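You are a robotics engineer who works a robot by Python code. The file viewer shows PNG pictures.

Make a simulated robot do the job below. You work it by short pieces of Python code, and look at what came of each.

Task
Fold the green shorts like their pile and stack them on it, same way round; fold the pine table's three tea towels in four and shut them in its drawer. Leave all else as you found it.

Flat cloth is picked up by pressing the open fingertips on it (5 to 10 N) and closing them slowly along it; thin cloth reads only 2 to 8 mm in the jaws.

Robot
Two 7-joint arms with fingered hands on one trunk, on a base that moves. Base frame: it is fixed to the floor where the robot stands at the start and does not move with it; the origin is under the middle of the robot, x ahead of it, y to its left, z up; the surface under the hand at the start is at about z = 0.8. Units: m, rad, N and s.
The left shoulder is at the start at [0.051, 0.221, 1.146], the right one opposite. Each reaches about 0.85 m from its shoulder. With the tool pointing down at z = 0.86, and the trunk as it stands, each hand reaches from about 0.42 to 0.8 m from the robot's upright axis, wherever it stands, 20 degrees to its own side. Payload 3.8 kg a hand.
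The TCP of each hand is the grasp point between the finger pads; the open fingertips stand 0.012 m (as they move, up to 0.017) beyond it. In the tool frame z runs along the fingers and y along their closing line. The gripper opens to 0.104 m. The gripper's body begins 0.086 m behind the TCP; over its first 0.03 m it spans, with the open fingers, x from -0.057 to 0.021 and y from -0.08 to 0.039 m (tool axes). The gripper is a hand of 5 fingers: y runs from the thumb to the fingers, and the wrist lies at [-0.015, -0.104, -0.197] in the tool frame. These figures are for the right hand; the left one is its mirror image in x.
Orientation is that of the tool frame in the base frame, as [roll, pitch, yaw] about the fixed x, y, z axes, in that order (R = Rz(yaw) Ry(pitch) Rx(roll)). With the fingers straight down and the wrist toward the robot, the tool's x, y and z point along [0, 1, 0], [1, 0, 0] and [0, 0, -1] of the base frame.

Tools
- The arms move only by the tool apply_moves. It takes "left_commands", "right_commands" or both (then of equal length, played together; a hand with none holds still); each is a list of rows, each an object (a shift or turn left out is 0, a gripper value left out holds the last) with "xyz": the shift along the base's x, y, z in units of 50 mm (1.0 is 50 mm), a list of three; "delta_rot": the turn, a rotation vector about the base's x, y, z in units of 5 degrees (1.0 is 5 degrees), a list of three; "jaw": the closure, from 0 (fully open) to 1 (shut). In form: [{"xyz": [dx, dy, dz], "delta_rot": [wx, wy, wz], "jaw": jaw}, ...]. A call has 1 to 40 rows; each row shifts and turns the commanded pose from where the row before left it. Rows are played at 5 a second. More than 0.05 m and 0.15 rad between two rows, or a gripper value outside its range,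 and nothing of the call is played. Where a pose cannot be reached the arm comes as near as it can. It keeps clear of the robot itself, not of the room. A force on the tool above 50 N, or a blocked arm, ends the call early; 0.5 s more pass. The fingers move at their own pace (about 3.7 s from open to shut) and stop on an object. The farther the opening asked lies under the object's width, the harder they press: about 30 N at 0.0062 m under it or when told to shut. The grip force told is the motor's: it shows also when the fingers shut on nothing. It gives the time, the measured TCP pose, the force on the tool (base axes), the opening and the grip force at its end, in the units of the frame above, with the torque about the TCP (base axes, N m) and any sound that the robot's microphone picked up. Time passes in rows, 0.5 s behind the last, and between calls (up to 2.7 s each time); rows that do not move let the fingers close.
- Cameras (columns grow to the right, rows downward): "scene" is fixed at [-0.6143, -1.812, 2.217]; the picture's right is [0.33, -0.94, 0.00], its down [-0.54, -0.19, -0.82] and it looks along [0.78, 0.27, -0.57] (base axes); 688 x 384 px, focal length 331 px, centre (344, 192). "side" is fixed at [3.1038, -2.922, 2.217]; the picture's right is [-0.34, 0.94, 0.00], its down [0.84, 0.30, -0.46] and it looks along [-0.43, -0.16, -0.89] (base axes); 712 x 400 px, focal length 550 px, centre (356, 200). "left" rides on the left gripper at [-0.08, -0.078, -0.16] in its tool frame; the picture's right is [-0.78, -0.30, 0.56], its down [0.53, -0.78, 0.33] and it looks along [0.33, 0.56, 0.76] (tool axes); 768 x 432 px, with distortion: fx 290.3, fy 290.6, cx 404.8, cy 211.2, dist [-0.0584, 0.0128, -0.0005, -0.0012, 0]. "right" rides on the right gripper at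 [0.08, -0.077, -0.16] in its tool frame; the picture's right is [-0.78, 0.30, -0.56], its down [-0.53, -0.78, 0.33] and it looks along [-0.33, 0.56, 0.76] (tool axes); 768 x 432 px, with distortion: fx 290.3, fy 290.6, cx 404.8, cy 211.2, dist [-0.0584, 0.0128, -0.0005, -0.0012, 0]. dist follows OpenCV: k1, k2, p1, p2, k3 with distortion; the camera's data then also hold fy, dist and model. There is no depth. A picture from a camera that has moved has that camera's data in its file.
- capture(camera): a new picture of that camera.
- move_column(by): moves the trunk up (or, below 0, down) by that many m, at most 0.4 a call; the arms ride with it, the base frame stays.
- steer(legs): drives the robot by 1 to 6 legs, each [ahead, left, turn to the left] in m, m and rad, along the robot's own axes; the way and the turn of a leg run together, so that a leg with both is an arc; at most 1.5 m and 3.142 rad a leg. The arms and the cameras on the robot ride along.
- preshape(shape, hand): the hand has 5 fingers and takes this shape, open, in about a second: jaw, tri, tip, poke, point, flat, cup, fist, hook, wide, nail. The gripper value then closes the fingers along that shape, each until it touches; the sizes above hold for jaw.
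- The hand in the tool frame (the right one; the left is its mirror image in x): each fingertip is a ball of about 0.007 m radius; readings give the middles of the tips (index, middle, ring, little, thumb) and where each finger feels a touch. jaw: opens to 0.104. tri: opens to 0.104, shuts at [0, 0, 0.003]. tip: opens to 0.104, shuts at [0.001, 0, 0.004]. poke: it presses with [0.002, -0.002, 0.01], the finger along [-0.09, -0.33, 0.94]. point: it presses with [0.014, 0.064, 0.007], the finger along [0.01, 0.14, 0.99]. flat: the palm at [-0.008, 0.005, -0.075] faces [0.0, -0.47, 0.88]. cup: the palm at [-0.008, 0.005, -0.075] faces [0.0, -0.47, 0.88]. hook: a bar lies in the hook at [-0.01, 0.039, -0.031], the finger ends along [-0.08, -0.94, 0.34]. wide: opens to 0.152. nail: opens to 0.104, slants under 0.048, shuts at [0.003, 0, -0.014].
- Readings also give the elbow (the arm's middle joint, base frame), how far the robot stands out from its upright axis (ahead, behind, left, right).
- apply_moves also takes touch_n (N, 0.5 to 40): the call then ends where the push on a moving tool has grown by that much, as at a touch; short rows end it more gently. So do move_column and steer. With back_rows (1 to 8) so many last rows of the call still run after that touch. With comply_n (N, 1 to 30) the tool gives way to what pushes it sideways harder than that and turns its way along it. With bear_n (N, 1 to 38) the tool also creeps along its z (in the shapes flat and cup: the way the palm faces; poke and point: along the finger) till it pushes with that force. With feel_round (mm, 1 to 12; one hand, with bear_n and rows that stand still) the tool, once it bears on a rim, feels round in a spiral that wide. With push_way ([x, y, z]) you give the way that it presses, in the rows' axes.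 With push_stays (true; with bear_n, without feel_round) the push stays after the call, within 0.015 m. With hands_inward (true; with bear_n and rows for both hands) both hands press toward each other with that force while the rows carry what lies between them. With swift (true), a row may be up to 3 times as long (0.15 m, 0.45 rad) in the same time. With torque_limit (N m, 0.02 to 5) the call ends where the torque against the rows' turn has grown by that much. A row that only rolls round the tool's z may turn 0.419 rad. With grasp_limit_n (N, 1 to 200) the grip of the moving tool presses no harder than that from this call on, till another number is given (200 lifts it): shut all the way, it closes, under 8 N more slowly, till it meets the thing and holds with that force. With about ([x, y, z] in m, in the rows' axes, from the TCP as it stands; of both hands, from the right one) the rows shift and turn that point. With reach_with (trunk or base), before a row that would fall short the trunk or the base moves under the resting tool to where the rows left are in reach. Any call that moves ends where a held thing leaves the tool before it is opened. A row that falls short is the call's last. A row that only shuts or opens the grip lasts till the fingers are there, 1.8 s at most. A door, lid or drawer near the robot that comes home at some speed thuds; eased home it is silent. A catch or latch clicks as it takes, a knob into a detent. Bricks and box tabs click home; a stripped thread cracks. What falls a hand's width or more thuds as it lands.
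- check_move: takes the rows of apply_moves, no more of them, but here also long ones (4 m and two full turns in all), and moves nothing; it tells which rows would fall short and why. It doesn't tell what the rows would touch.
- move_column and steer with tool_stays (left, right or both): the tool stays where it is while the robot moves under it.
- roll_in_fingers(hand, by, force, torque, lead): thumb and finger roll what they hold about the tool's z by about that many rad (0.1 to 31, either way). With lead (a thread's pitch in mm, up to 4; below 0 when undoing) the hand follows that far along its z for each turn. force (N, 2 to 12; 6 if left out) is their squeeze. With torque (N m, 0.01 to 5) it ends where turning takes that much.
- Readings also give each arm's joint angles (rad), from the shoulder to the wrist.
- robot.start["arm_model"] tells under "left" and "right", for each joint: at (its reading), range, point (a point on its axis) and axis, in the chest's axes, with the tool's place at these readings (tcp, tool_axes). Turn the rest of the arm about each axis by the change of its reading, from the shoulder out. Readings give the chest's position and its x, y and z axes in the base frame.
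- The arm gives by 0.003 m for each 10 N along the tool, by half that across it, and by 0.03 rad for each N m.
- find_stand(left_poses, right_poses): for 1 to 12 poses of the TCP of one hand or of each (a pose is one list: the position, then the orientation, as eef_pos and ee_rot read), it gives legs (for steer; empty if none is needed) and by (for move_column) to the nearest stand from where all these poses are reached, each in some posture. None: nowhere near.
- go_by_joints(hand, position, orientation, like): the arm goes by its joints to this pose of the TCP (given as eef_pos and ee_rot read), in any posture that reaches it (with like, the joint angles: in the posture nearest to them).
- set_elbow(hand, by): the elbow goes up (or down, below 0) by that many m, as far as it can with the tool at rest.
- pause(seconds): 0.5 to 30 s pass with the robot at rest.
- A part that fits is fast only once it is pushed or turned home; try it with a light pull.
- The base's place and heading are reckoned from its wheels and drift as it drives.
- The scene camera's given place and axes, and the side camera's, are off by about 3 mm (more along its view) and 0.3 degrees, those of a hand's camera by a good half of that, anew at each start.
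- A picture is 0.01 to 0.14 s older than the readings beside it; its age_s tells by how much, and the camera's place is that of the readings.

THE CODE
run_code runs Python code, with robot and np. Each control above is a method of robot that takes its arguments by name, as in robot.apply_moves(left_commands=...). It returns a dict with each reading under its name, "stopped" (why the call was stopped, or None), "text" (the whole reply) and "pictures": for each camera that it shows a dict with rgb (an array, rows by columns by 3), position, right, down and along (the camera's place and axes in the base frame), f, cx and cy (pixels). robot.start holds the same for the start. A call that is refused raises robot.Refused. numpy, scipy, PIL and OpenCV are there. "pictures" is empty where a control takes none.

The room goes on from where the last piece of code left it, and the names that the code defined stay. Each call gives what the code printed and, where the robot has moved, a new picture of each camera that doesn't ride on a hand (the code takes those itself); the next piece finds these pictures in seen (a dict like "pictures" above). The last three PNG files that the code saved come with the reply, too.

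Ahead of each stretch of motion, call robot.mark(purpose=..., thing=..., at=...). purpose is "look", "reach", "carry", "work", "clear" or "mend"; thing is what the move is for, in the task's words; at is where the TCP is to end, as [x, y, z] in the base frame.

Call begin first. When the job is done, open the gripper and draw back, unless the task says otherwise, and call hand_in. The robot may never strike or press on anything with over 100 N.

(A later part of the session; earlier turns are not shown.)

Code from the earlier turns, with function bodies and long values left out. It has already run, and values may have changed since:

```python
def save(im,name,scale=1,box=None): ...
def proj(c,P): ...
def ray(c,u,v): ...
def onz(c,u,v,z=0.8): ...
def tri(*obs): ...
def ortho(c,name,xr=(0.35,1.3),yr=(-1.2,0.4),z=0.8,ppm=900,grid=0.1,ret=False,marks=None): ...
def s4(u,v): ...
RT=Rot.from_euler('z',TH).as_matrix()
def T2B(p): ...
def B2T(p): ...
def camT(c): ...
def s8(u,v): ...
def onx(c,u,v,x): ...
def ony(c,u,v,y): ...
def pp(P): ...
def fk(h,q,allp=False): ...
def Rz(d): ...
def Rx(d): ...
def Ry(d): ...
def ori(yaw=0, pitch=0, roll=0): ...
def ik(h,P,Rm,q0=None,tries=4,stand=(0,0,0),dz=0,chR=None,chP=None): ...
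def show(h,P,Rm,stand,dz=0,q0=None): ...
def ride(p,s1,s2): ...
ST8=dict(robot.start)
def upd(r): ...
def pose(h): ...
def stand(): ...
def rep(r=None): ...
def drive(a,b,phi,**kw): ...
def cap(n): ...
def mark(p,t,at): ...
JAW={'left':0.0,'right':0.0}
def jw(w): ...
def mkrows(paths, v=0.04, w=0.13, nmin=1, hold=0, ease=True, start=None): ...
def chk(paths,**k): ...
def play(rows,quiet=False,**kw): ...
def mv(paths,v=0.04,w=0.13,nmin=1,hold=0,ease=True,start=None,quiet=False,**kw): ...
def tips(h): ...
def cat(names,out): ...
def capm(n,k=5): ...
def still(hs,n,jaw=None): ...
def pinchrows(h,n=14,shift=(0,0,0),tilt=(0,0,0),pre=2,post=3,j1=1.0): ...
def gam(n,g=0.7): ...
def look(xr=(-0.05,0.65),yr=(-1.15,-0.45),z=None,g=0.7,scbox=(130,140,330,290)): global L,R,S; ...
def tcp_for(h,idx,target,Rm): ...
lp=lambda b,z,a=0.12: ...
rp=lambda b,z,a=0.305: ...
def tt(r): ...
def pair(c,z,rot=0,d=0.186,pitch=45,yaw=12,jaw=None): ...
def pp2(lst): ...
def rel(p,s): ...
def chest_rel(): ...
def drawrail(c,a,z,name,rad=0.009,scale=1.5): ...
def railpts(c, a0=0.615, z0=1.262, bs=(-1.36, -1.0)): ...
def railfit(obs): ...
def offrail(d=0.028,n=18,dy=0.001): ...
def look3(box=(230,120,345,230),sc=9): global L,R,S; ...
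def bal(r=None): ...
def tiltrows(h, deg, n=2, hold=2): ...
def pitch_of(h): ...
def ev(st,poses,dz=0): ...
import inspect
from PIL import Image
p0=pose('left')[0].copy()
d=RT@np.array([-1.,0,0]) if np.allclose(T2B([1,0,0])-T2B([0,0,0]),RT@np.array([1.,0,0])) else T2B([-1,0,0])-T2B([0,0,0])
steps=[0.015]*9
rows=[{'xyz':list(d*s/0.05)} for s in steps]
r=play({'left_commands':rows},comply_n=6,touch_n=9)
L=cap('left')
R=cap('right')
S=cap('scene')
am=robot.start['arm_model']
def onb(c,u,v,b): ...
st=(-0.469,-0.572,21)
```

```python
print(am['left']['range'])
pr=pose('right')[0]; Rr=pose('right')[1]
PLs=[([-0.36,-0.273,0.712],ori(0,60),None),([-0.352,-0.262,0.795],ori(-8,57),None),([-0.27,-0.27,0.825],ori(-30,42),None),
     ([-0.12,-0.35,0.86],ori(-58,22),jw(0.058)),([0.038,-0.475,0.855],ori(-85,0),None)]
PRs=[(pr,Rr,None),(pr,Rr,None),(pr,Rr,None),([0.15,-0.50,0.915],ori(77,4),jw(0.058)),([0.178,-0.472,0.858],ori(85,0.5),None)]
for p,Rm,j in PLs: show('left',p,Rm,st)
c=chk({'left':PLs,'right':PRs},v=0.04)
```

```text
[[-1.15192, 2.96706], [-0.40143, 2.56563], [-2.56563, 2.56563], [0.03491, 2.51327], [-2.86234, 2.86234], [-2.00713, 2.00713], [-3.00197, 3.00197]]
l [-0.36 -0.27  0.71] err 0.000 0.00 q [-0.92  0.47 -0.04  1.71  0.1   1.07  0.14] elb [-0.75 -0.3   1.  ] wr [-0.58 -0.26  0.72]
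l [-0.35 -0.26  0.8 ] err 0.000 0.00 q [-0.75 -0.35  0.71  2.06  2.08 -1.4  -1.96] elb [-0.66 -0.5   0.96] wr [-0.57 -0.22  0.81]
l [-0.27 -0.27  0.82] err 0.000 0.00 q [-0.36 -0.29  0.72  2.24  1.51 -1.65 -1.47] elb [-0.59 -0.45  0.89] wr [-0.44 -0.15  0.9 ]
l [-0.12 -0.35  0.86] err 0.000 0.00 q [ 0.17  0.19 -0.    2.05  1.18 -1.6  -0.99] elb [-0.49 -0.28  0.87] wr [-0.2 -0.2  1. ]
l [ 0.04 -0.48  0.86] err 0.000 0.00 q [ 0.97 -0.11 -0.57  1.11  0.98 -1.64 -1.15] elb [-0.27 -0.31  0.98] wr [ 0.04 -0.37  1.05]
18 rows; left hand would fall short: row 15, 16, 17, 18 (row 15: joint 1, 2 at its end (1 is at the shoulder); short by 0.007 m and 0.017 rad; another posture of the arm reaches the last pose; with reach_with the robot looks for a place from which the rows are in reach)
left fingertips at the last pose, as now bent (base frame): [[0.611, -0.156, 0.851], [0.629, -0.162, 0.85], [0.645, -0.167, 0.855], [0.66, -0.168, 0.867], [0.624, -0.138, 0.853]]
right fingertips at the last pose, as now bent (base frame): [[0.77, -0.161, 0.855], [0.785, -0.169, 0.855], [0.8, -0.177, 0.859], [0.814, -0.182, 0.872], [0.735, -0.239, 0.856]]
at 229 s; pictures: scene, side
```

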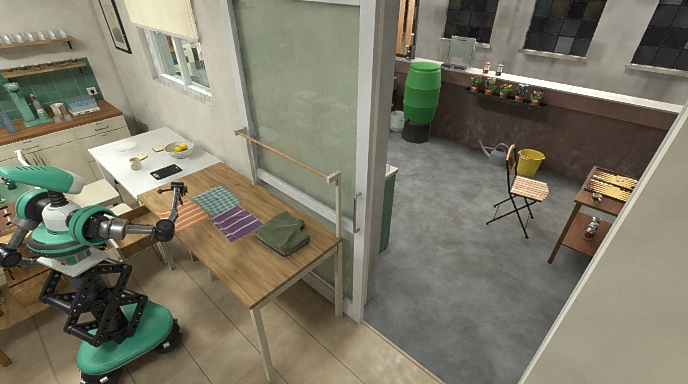

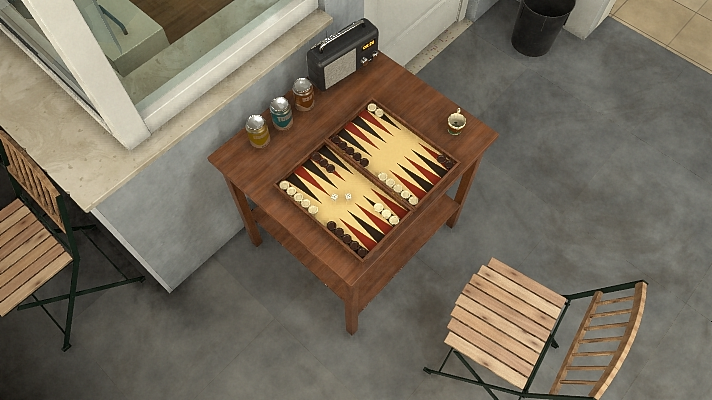

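```python
from scipy.spatial.transform import Rotation as Ro, Slerp
def track(h,wps,st,n=4,q=None,pr=True):
    p,Rm=pose(h)[:2]; q=np.array(ST8[h+'_joint angles']) if q is None else q
    for (p1,R1,_) in wps:
        R1=Rm if R1 is None else R1
        sl=Slerp([0,1],Ro.from_matrix([Rm,R1]))
        for s in np.linspace(0,1,n+1)[1:]:
            out=ik(h,np.array(p)*(1-s)+np.array(p1)*s,sl(s).as_matrix(),q0=q,tries=1,stand=st)
            q=[o for o in out if np.ndim(o)==1 and len(o)==7][0]
        if pr: show(h,p1,R1,st,q0=q)
        p,Rm=np.array(p1),R1
    return q
cands={
'A':[([-0.36,-0.273,0.712],ori(0,60),None),([-0.35,-0.255,0.79],ori(0,52),None),([-0.25,-0.25,0.805],ori(0,42),None),([-0.10,-0.33,0.85],ori(-15,22),jw(0.058)),([0.038,-0.475,0.855],ori(-85,0),None)],
'B':[([-0.36,-0.273,0.712],ori(0,60),None),([-0.35,-0.24,0.79],ori(0,52),None),([-0.25,-0.22,0.805],ori(0,42),None),([-0.08,-0.32,0.85],ori(-25,22),jw(0.058)),([0.038,-0.475,0.855],ori(-85,0),None)],
'C':[([-0.36,-0.273,0.712],ori(0,60),None),([-0.35,-0.26,0.79],ori(-5,56),None),([-0.24,-0.26,0.805],ori(-12,48),None),([-0.08,-0.34,0.85],ori(-30,28),jw(0.058)),([0.038,-0.475,0.855],ori(-85,0),None)],
}
for k,PL_ in cands.items():
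    print(k)
    try: track('left',PL_,st)
    except Exception as e: print('track',e)
    rows=mkrows({'left':PL_,'right':PRs},v=0.04); c=robot.check_move(**rows); print(len(rows['left_commands']),c['text'].split('\n')[0])
```

```text
A
l [-0.36 -0.27  0.71] err 0.000 0.00 q [-0.91  0.2   0.17  1.71 -0.27  1.09  0.41] elb [-0.74 -0.37  0.99] wr [-0.58 -0.26  0.72]
l [-0.35 -0.26  0.79] err 0.000 0.00 q [-1.1   0.08  0.36  2.14 -0.53  0.85  0.76] elb [-0.76 -0.41  1.03] wr [-0.57 -0.24  0.83]
l [-0.25 -0.25  0.8 ] err 0.000 0.00 q [-0.96  0.43  0.21  2.34 -0.65  0.23  1.  ] elb [-0.75 -0.31  1.01] wr [-0.46 -0.24  0.88]
l [-0.1  -0.33  0.85] err 0.000 0.00 q [ 0.26  1.02 -0.64  2.33  0.41 -0.68  0.53] elb [-0.55 -0.11  0.99] wr [-0.26 -0.27  0.99]
l [ 0.04 -0.48  0.86] err 0.000 0.00 q [ 1.19  0.11 -1.04  1.11  1.46 -1.38 -1.05] elb [-0.26 -0.25  1.02] wr [ 0.04 -0.37  1.05]
21 every row is in reach
B
l [-0.36 -0.27  0.71] err 0.000 0.00 q [-0.91  0.2   0.17  1.71 -0.27  1.09  0.41] elb [-0.74 -0.37  0.99] wr [-0.58 -0.26  0.72]
l [-0.35 -0.24  0.79] err 0.000 0.00 q [-1.1   0.16  0.37  2.12 -0.45  0.83  0.73] elb [-0.77 -0.39  1.03] wr [-0.57 -0.23  0.83]
l [-0.25 -0.22  0.8 ] err 0.000 0.00 q [-0.95  0.51  0.27  2.29 -0.5   0.25  0.95] elb [-0.75 -0.28  1.01] wr [-0.46 -0.2   0.88]
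l [-0.08 -0.32  0.85] err 0.000 0.00 q [ 0.52  1.09 -0.82  2.18  0.81 -0.51  0.21] elb [-0.52 -0.09  1.02] wr [-0.23 -0.23  0.99]
l [ 0.04 -0.48  0.86] err 0.000 0.00 q [ 1.22  0.13 -1.1   1.11  1.52 -1.34 -1.05] elb [-0.26 -0.24  1.03] wr [ 0.04 -0.37  1.05]
21 every row is in reach
C
l [-0.36 -0.27  0.71] err 0.000 0.00 q [-0.91  0.2   0.17  1.71 -0.27  1.09  0.41] elb [-0.74 -0.37  0.99] wr [-0.58 -0.26  0.72]
l [-0.35 -0.26  0.79] err 0.000 0.00 q [-1.1   0.26  0.3   2.07 -0.34  0.91  0.61] elb [-0.77 -0.36  1.04] wr [-0.57 -0.23  0.81]
l [-0.24 -0.26  0.8 ] err 0.000 0.00 q [-0.88  0.6   0.19  2.2  -0.41  0.45  0.83] elb [-0.74 -0.26  1.  ] wr [-0.45 -0.2   0.86]
l [-0.08 -0.34  0.85] err 0.000 0.00 q [ 0.87  1.18 -1.27  2.16  0.66 -0.24  0.43] elb [-0.5  -0.07  1.06] wr [-0.23 -0.23  0.98]
l [ 0.04 -0.48  0.86] err 0.000 0.00 q [ 1.36  0.18 -1.34  1.11  1.75 -1.21 -1.06] elb [-0.25 -0.23  1.06] wr [ 0.04 -0.37  1.05]
20 every row is in reach
at 229 s; pictures: scene, side
```

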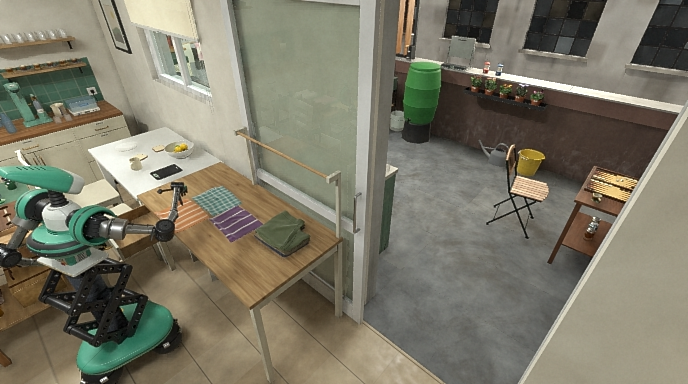

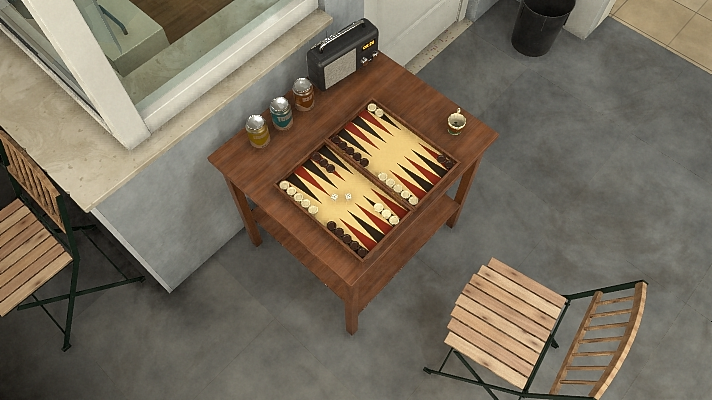

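```python
mark('clear','drawer',[-0.24,-0.26,0.815])
r=play({'left_commands':[{'jaw':jw(0.03)}]},quiet=True,grasp_limit_n=22); JAW['left']=jw(0.03)
print(r['left_gripper_width'])
PA=[([-0.36,-0.273,0.712],ori(0,60),None),([-0.35,-0.26,0.80],ori(0,53),None),([-0.22,-0.28,0.818],ori(0,42),None)]
c=chk({'left':PA},v=0.035)
if 'every row is in reach' in c['text']:
    r=mv({'left':PA},v=0.035)
S=cap('scene'); L=cap('left'); save(S,'s.png',5,(0,140,260,340)); save(L,'l.png',1.5)
```

```text
left joints allow a turn about the tool's z of: [2.967, -1.396]
0.0279
9 rows; every row is in reach
left fingertips at the last pose, as now bent (base frame): [[0.477, 0.123, 0.83], [0.484, 0.139, 0.83], [0.488, 0.155, 0.833], [0.488, 0.172, 0.843], [0.448, 0.142, 0.801]]
left p [-0.2255 -0.2789  0.8188] z [ 0.67 -0.   -0.75] y [0.75 0.01 0.67] F [0.1 0.  0.2] w 0.0279 g 0.0 elb [-0.74 -0.3   1.  ] q [-0.91  0.48  0.09  2.4  -0.66  0.08  0.98]
right p [ 0.1292 -0.5203  0.9498] z [ 0.05  0.14 -0.99] y [0.34 0.93 0.14] F [-0.   0.3 -0.2] w 0.0697 g 0.1 elb [-0.1  -0.9   1.06] q [ 1.09  0.9  -0.84  1.69  1.42 -1.06 -0.27]
t 233.2 stand [-0.469 -0.573 21.015] chest [0.1319, -0.0389, 1.1626]
left joints allow a turn about the tool's z of: [3.491, -0.873]
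at 233 s; pictures: scene, side, s.png, l.png
```

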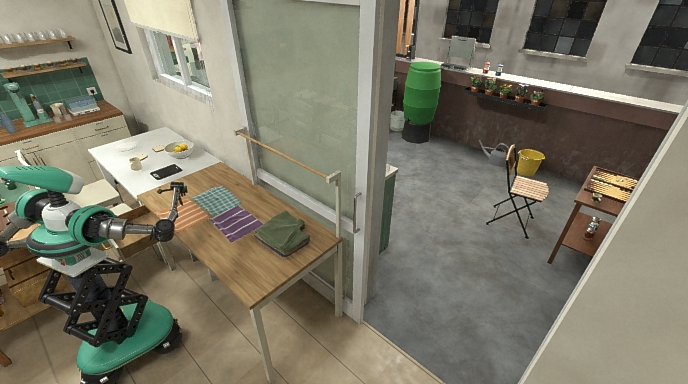

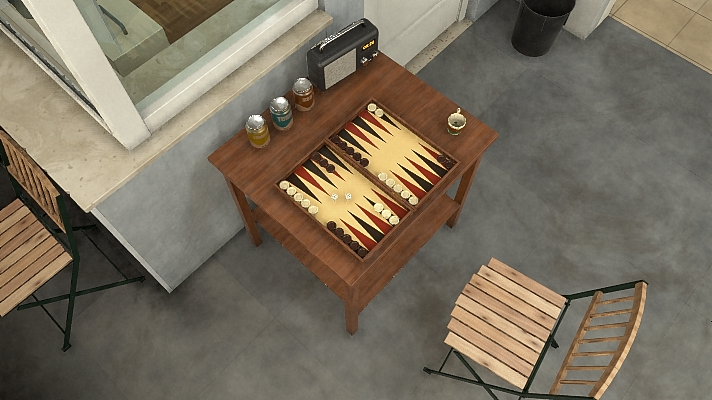

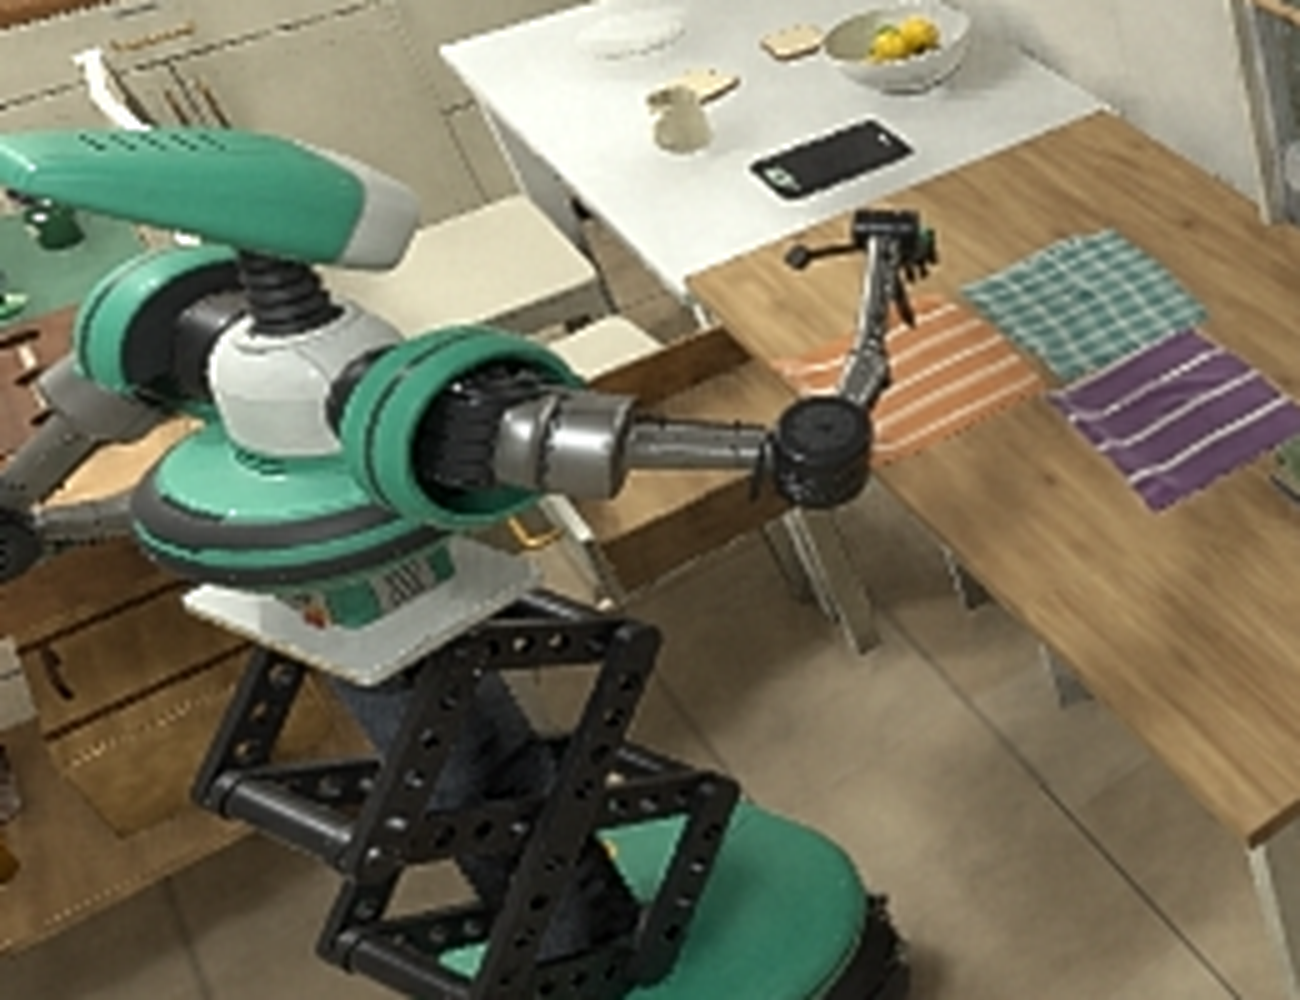

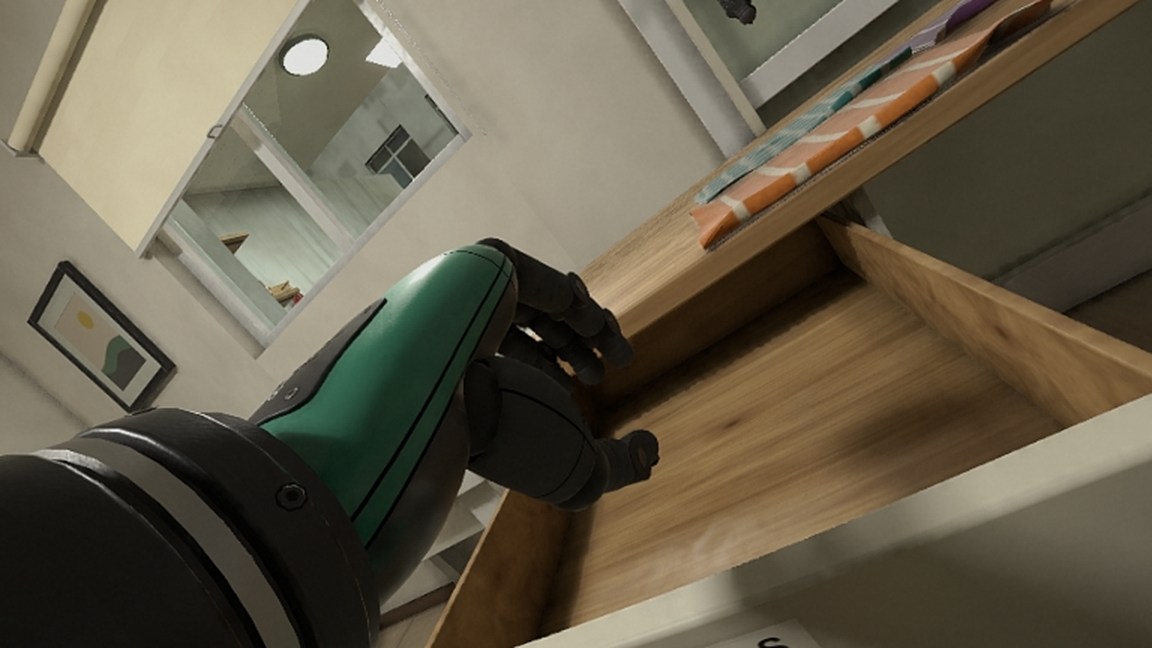

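```python
R=cap('right')
print('knot',tri((L,733/1.5,424/1.5),(R,270/1.5,203/1.5)))
print('back right floor corner',onz(L,866/1.5,279/1.5,0.675))
pr=pose('right')[0]; Rr=pose('right')[1]
PL_=[([-0.09,-0.35,0.845],ori(-10,27),jw(0.058)),([0.038,-0.475,0.855],ori(-85,0),None)]
PR_=[([0.145,-0.505,0.925],ori(75,5),jw(0.058)),([0.178,-0.472,0.858],ori(85,0.5),None)]
track('left',PL_,st)
c=chk({'left':PL_,'right':PR_},v=0.04)
if 'every row is in reach' in c['text']:
    mark('reach','orange tea towel',[0.11,-0.474,0.855])
    r=mv({'left':PL_,'right':PR_},v=0.04)
    L=capm('left',2); R=capm('right',2)
    ortho(L,'ol.png',xr=(-0.05,0.3),yr=(-0.68,-0.28),z=0.807,ppm=1800,grid=0.05); ortho(R,'or.png',xr=(-0.05,0.3),yr=(-0.68,-0.28),z=0.807,ppm=1800,grid=0.05)
    cat(['ol.png','or.png'],'o.png'); save(L,'l.png',1.5); save(R,'r.png',1.5); Image.open('o.png').save('o2.png')
```

```text
knot (array([-0.0518, -0.2644,  0.6701]), [0.004003414171544557, 0.00400341417154457])
back right floor corner [ 0.0519 -0.4381  0.675 ]
l [-0.09 -0.35  0.84] err 0.000 0.00 q [ 0.15  0.86 -0.62  2.33  0.12 -0.7   0.63] elb [-0.55 -0.14  0.95] wr [-0.27 -0.3   0.97]
l [ 0.04 -0.48  0.86] err 0.000 0.00 q [ 1.17  0.1  -1.01  1.11  1.43 -1.39 -1.05] elb [-0.26 -0.25  1.02] wr [ 0.04 -0.37  1.05]
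16 rows; every row is in reach
left fingertips at the last pose, as now bent (base frame): [[0.614, -0.167, 0.85], [0.63, -0.174, 0.85], [0.646, -0.178, 0.855], [0.66, -0.185, 0.867], [0.633, -0.126, 0.851]]
right fingertips at the last pose, as now bent (base frame): [[0.771, -0.161, 0.854], [0.786, -0.169, 0.854], [0.801, -0.177, 0.858], [0.815, -0.182, 0.871], [0.736, -0.239, 0.855]]
left p [ 0.0379 -0.4755  0.8543] z [ 0. -0. -1.] y [ 0.08 -1.    0.  ] F [-0.1 -0.2  0.2] w 0.0595 g 0.0 elb [-0.26 -0.24  1.04] q [ 1.26  0.15 -1.18  1.13  1.59 -1.29 -1.05]
right p [ 0.179  -0.472   0.8579] z [ 0.    0.01 -1.  ] y [0.09 1.   0.01] F [ 0.2  0.2 -0.1] w 0.0581 g 0.2 elb [-0.07 -0.79  1.04] q [ 1.2   0.5  -0.94  1.05  1.47 -1.17 -0.81]
t 236.9 stand [-0.469 -0.573 21.015] chest [0.1324, -0.0387, 1.1625]
left joints allow a turn about the tool's z of: [0.698, -3.316]|right joints allow a turn about the tool's z of: [1.745, -0.524]
at 237 s; pictures: scene, side, l.png, r.png, o2.png
```

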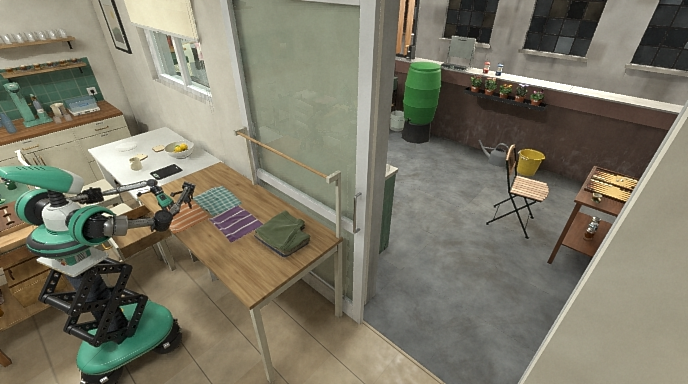

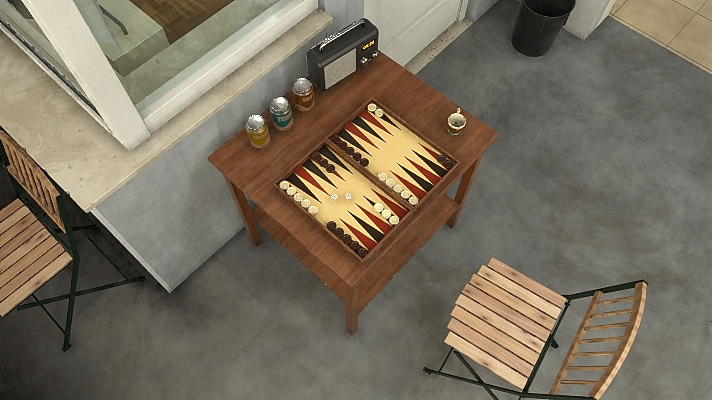

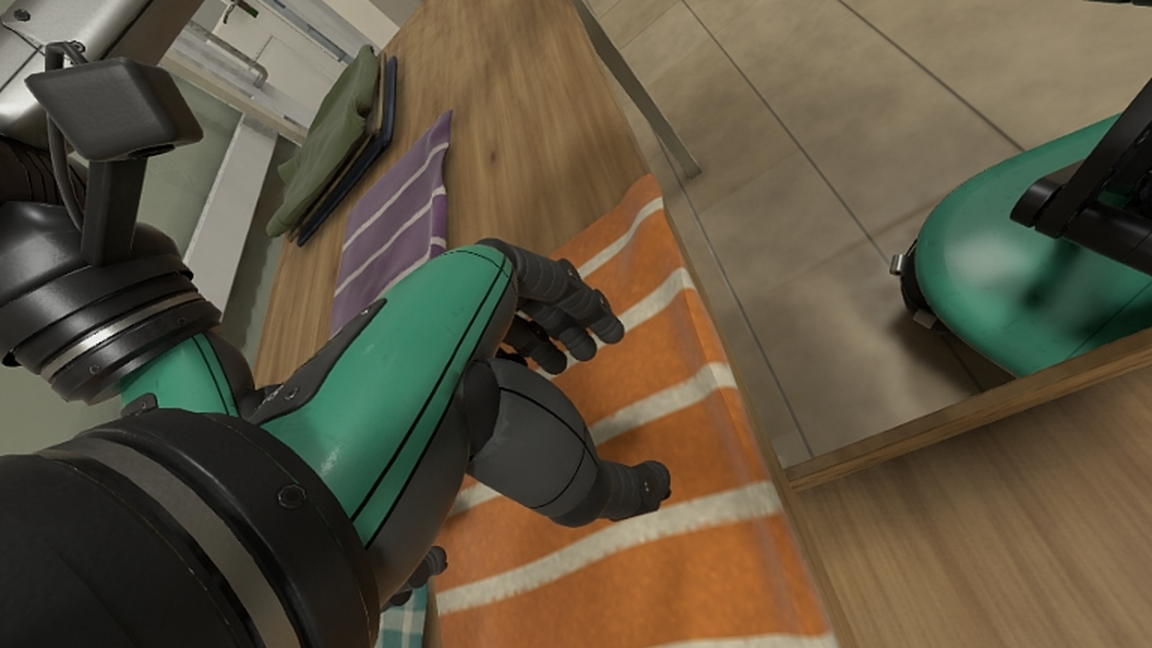

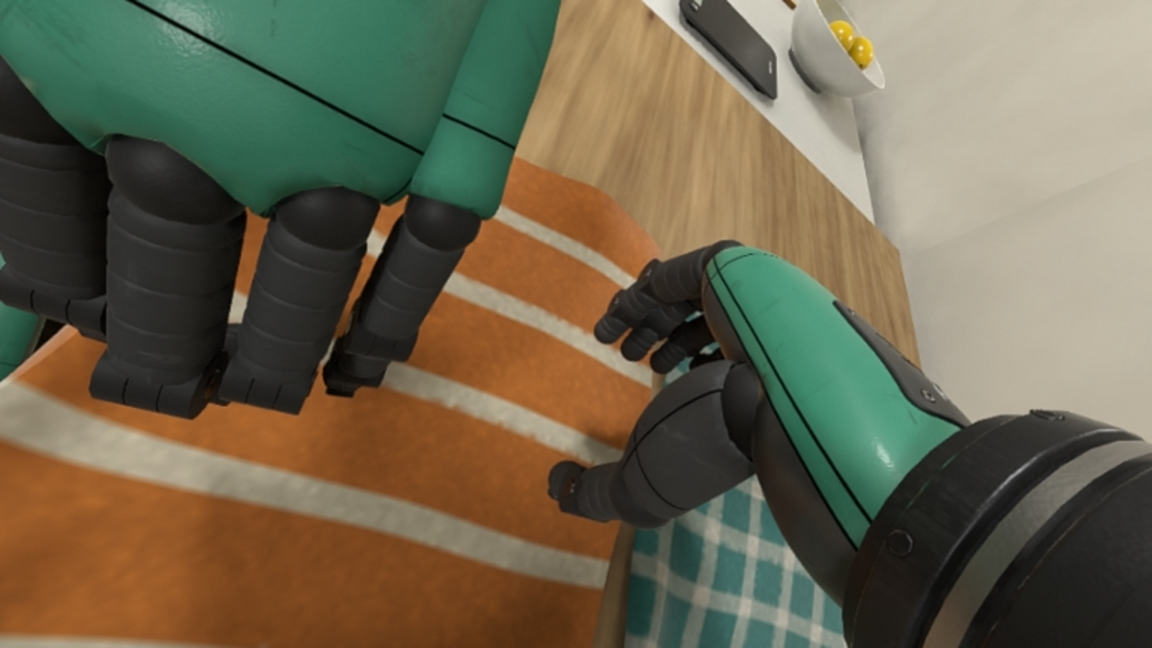

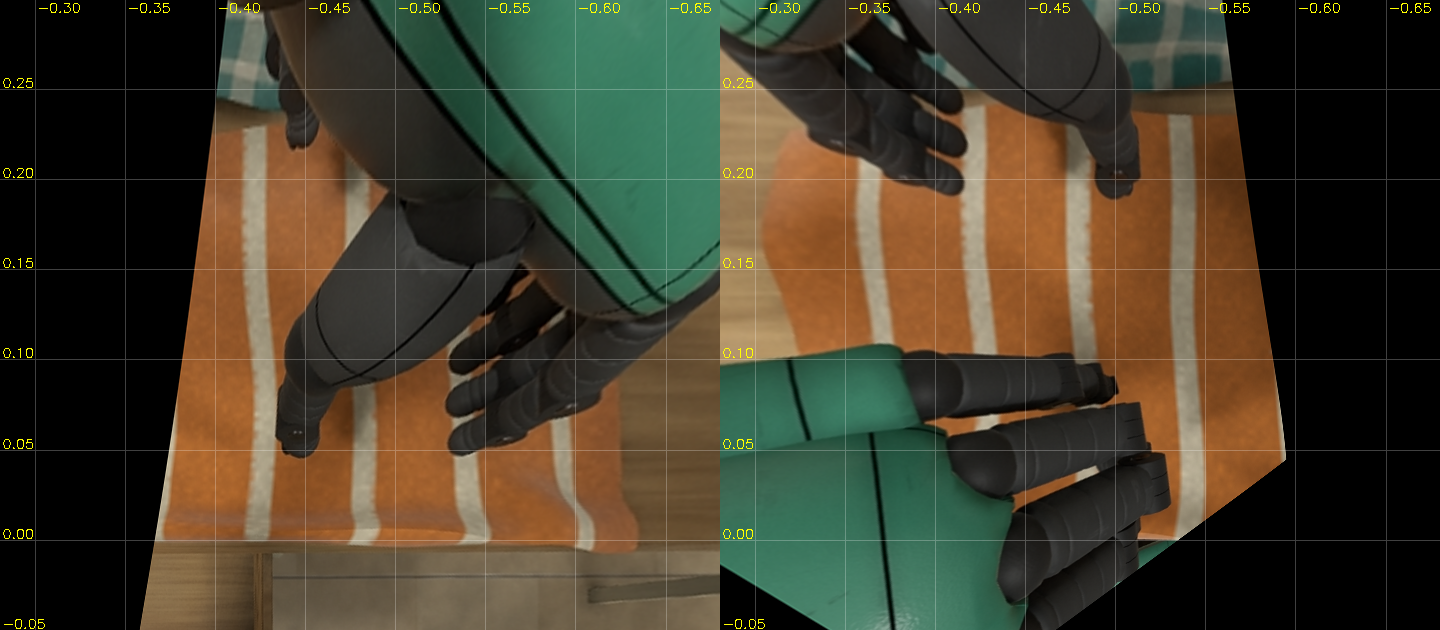

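```python
print(ST8['left_fingertips']); print(ST8['right_fingertips'])
mark('reach','orange tea towel',[0.11,-0.474,0.812])
r=mv({'left':[([0.040,-0.4755,0.819],ori(-85,-0.1),None)],'right':[([0.177,-0.471,0.821],ori(85,0.5),None)]},v=0.015,quiet=True)
r=play(still(['left','right'],5),bear_n=7)
bal(r); print(r.get('left_touch'),r.get('right_touch'))
L=cap('left'); R=cap('right'); save(L,'l.png',1.5); save(R,'r.png',1.5)
```

```text
[[-0.0054, 0.0357, 0.0037], [0.0109, 0.0362, 0.0044], [0.0277, 0.0362, -0.0004], [0.043, 0.0376, -0.0117], [0.0003, -0.0379, 0.0031]]
[[0.0067, 0.0356, 0.0033], [-0.0116, 0.0358, 0.0034], [-0.0272, 0.0377, 0.0007], [-0.0423, 0.0394, -0.0119], [0.0001, -0.0369, 0.003]]
left joints allow a turn about the tool's z of: [0.524, -2.967]|right joints allow a turn about the tool's z of: [1.745, -0.349]
left p [ 0.0404 -0.4757  0.8094] z [ 0.01  0.   -1.  ] y [ 0.09 -1.   -0.  ] F [0.5 0.6 6.5] w 0.0592 g 0.1 elb [-0.26 -0.25  1.03] q [ 1.2   0.12 -1.19  1.03  1.56 -1.24 -1.13]
right p [ 0.1767 -0.4702  0.8137] z [ 0.    0.01 -1.  ] y [0.08 1.   0.01] F [1.1 0.  6.5] w 0.0585 g 0.1 elb [-0.08 -0.77  1.03] q [ 1.15  0.46 -0.94  0.96  1.46 -1.11 -0.89]
t 239.7 stand [-0.469 -0.573 21.015] chest [0.1312, -0.0385, 1.1626]
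left joints allow a turn about the tool's z of: [0.524, -3.142]|right joints allow a turn about the tool's z of: [1.745, -0.349]
left F tool [ 0.6 -0.5 -6.5] T tool [-0.21 -0.03 -0.  ] centre of pressure y 0.033 x -0.005 z 0.8094
right F tool [-1.1  0.2 -6.5] T tool [0.09 0.03 0.01] centre of pressure y -0.015 x 0.006 z 0.8137
None None
at 240 s; pictures: scene, side, l.png, r.png
```

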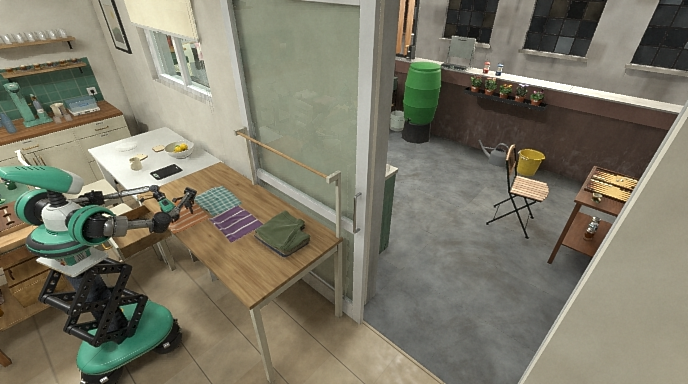

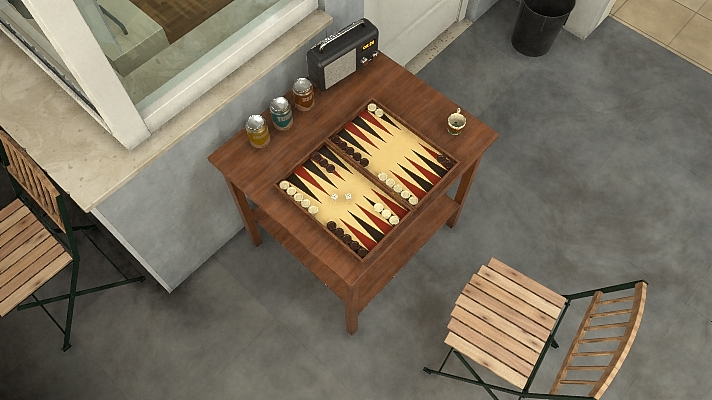

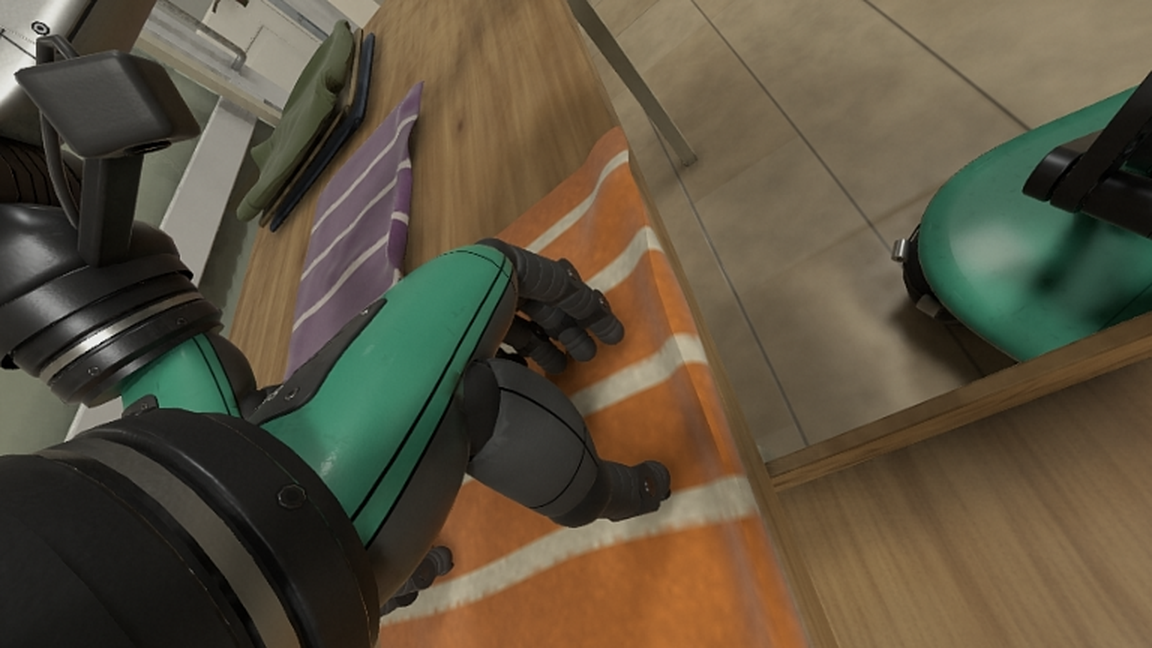

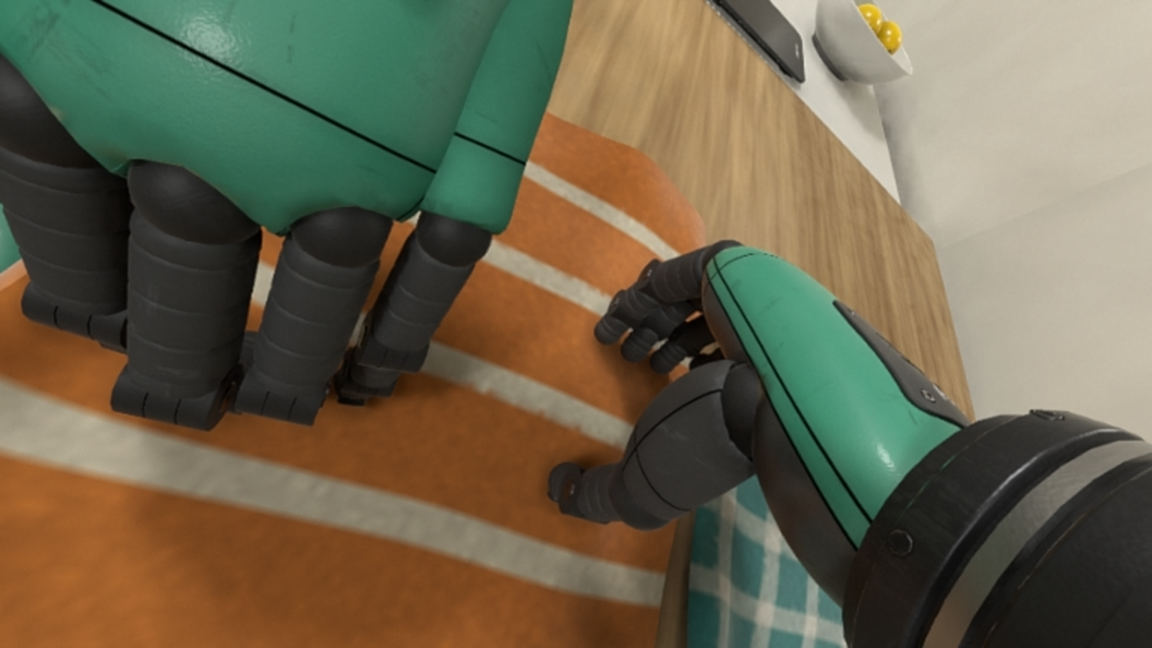

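```python
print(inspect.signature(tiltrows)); a_=tiltrows('left',-1.1); b_=tiltrows('right',0.3); print(a_); print(b_)
print(pinchrows('left',n=4))
```

```text
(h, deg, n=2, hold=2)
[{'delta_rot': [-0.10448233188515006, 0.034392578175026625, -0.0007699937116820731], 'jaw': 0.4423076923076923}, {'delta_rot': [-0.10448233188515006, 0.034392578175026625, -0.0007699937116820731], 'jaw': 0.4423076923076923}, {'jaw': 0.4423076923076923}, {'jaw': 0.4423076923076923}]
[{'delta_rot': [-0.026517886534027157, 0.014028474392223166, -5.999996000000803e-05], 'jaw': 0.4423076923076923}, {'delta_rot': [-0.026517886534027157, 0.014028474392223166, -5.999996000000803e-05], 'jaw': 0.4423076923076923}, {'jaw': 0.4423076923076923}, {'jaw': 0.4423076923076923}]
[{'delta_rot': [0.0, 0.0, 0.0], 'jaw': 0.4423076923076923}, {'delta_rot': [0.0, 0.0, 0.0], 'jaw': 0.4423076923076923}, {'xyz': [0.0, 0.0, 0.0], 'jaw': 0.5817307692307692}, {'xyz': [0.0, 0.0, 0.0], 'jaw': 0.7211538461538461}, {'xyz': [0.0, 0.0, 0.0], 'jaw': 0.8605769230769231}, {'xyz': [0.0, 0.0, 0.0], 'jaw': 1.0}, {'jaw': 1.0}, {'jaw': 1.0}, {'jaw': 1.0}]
at 240 s; pictures: none, as the robot has not moved
```

```python
mark('work','orange tea towel',[0.11,-0.474,0.812])
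r=play({'left_commands':a_,'right_commands':b_},bear_n=7,quiet=True)
bal(r); print(pitch_of('left'),pitch_of('right'))
```

```text
left joints allow a turn about the tool's z of: [0.524, -2.967]|right joints allow a turn about the tool's z of: [1.745, -0.349]
left F tool [-0.8 -0.8 -7.9] T tool [ 0.14  0.04 -0.02] centre of pressure y -0.017 x 0.006 z 0.8093
right F tool [-0.2 -1.  -6.5] T tool [ 0.03 -0.01 -0.  ] centre of pressure y -0.002 x -0.002 z 0.8138
0.7787701398806847 0.4350261359295709
at 241 s; pictures: scene, side
```

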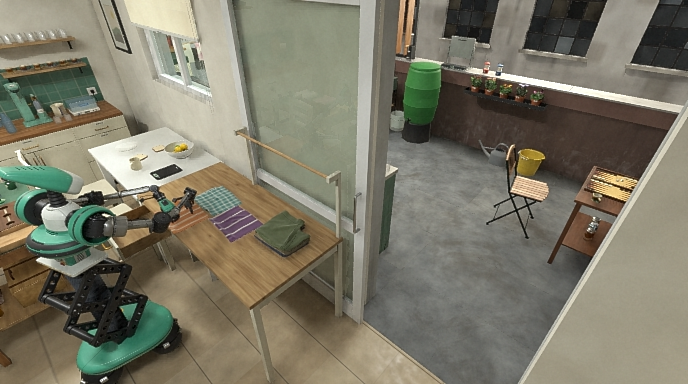

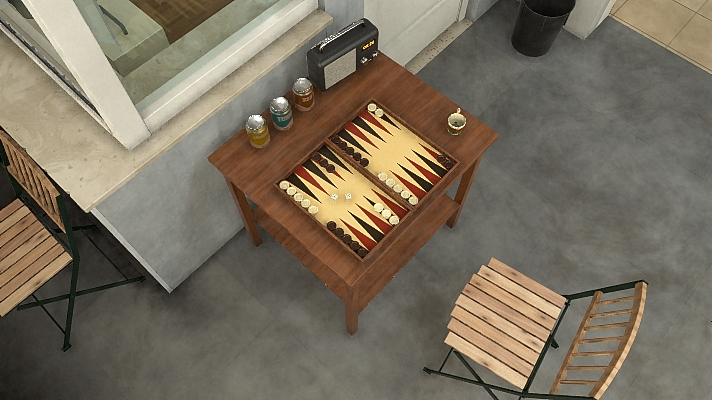

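```python
rows=[{'jaw':1.0} for _ in range(13)]
r=play({'left_commands':rows,'right_commands':rows},bear_n=7,grasp_limit_n=22)
JAW['left']=JAW['right']=1.0
print(r['stopped'],r.get('left_touch'),r.get('right_touch'))
L=capm('left',2); R=capm('right',2); save(L,'l.png',1.5); save(R,'r.png',1.5)
S=capm('scene',4); save(S,'s.png',14,(150,180,230,245))
```

```text
left p [ 0.0404 -0.4764  0.8093] z [ 0.01 -0.02 -1.  ] y [ 0.09 -1.    0.02] F [ 0.7 -0.6  7.3] w 0.0 g 21.8 elb [-0.26 -0.25  1.02] q [ 1.19  0.12 -1.18  1.03  1.57 -1.24 -1.14]
right p [ 0.1757 -0.4693  0.8143] z [ 0.    0.01 -1.  ] y [0.08 1.   0.01] F [-0.5  0.2  5.9] w 0.0 g 22.1 elb [-0.08 -0.77  1.03] q [ 1.15  0.46 -0.94  0.96  1.46 -1.11 -0.89]
t 246.3 stand [-0.469 -0.573 21.015] chest [0.1308, -0.0385, 1.1625]
left joints allow a turn about the tool's z of: [0.524, -2.967]|right joints allow a turn about the tool's z of: [1.745, -0.349]
None None None
at 246 s; pictures: scene, side, l.png, r.png, s.png
```

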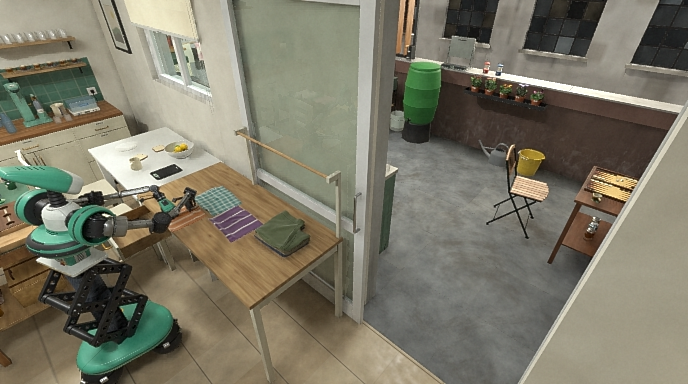

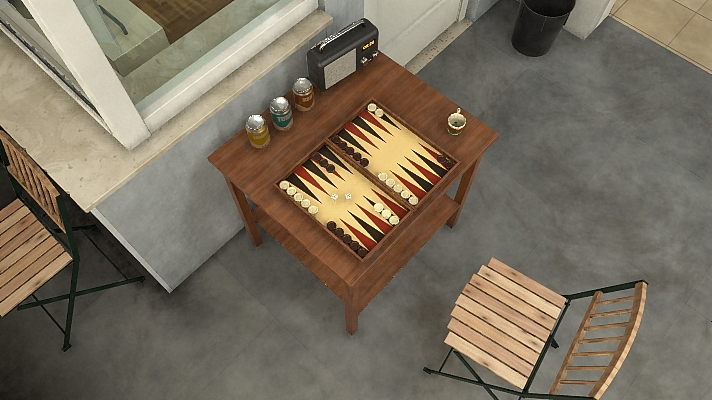

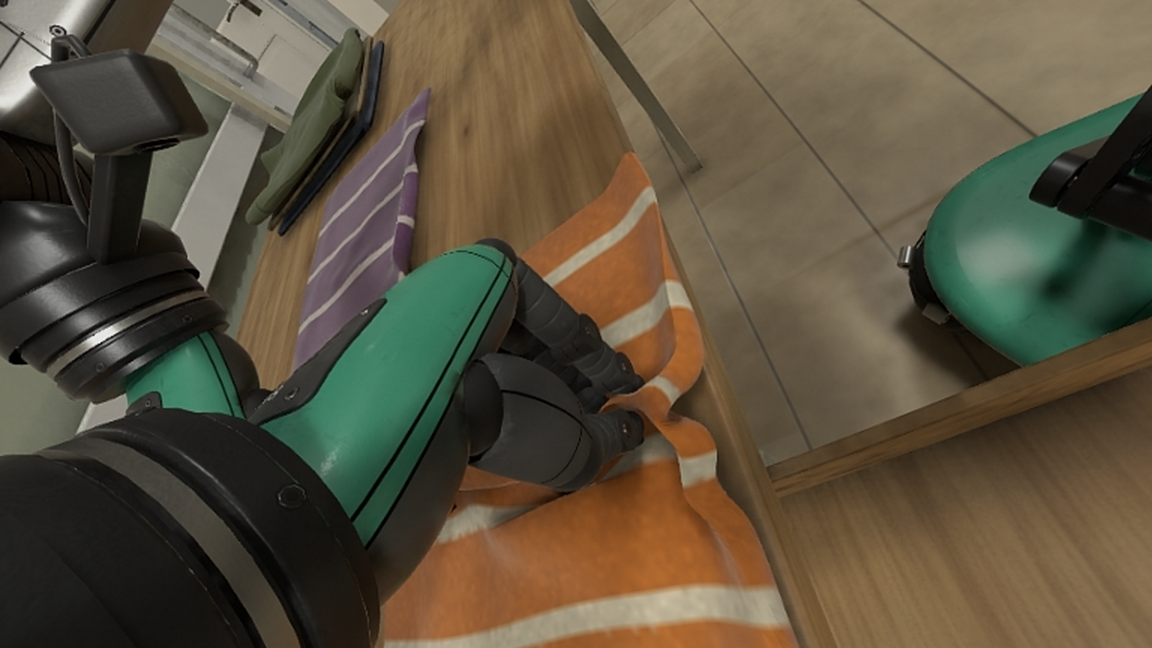

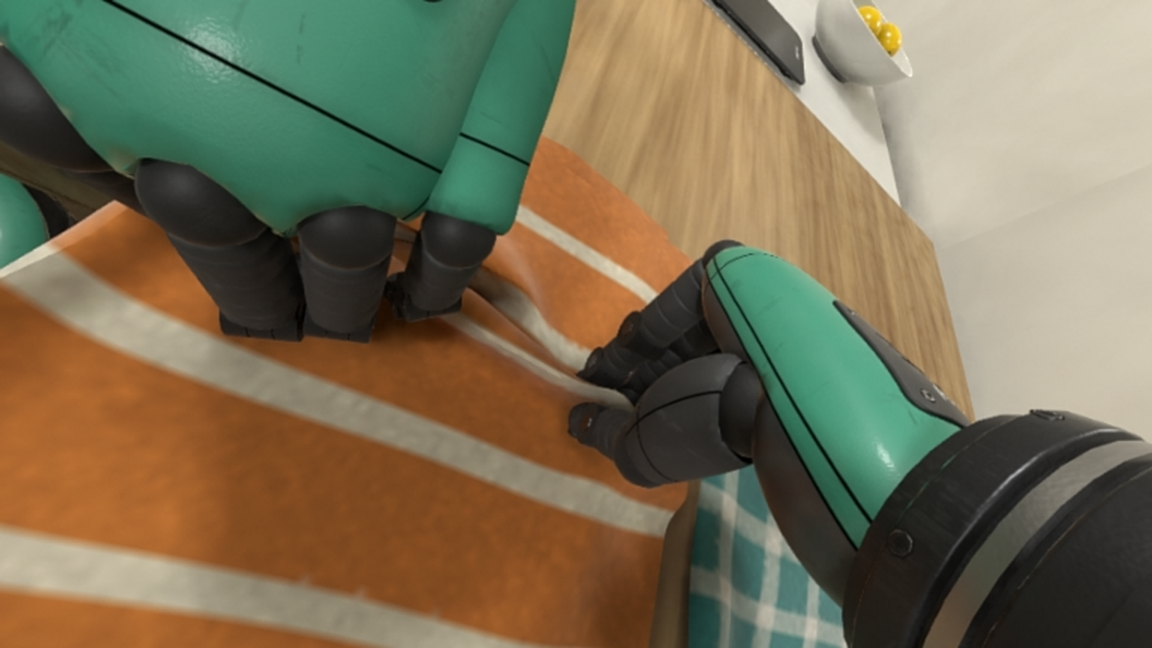

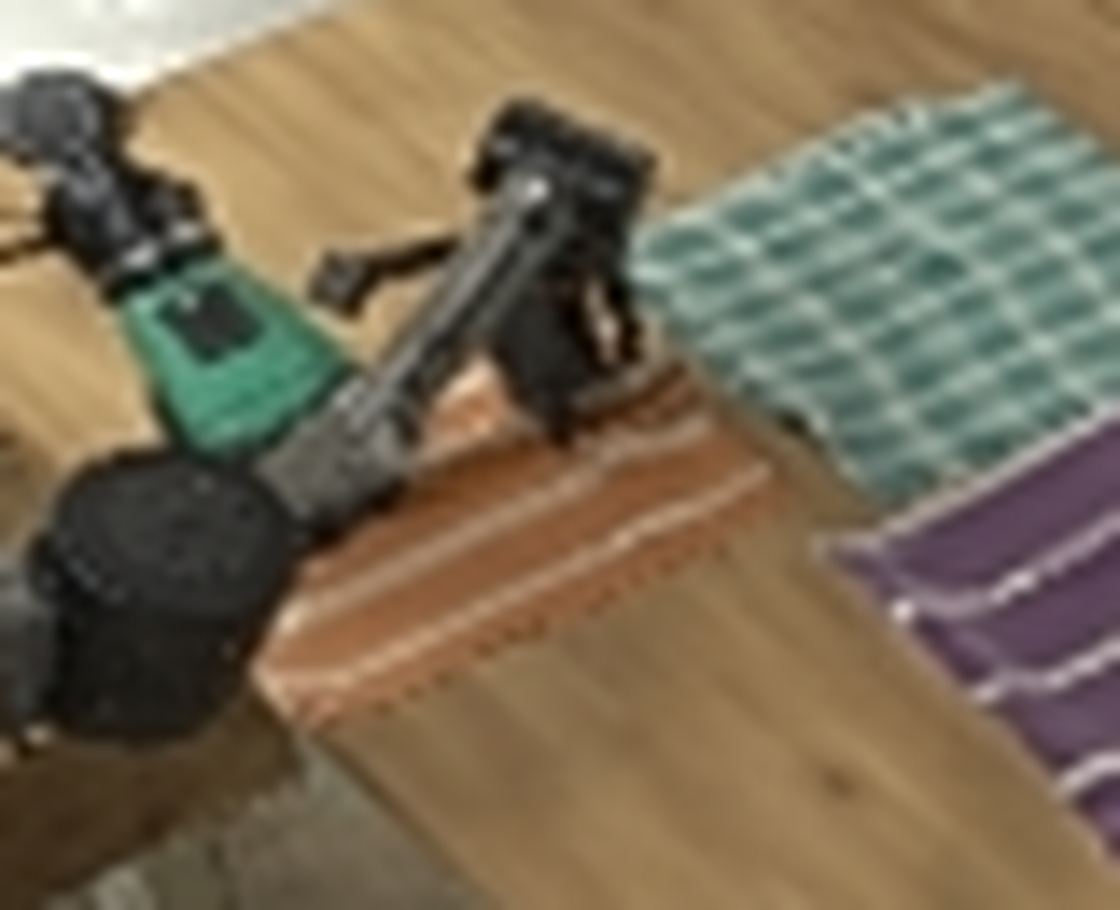

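```python
mark('work','orange tea towel',[0.11,-0.474,0.875])
r=mv({'left':[([0.040,-0.475,0.872],ori(-85,0),None)],'right':[([0.177,-0.471,0.876],ori(85,0),None)]},v=0.015)
L=capm('left',2); R=capm('right',2); save(L,'l.png',1.5); save(R,'r.png',1.5)
S=capm('scene',4); save(S,'s.png',14,(150,180,230,245))
```

```text
left p [ 0.0403 -0.4739  0.8668] z [-0.01  0.   -1.  ] y [ 0.09 -1.   -0.  ] F [ 1.4 -0.3  0. ] w 0.0 g 21.7 elb [-0.25 -0.24  1.04] q [ 1.27  0.14 -1.15  1.12  1.57 -1.34 -1.03]
right p [ 0.1778 -0.4718  0.8709] z [-0.  0. -1.] y [0.09 1.   0.  ] F [-1.4  0.6 -0.5] w 0.0 g 21.9 elb [-0.07 -0.78  1.05] q [ 1.21  0.5  -0.92  1.06  1.44 -1.21 -0.78]
t 248.0 stand [-0.469 -0.572 21.015] chest [0.1325, -0.0387, 1.1624]
left joints allow a turn about the tool's z of: [0.698, -3.316]|right joints allow a turn about the tool's z of: [1.745, -0.524]
at 248 s; pictures: scene, side, l.png, r.png, s.png
```

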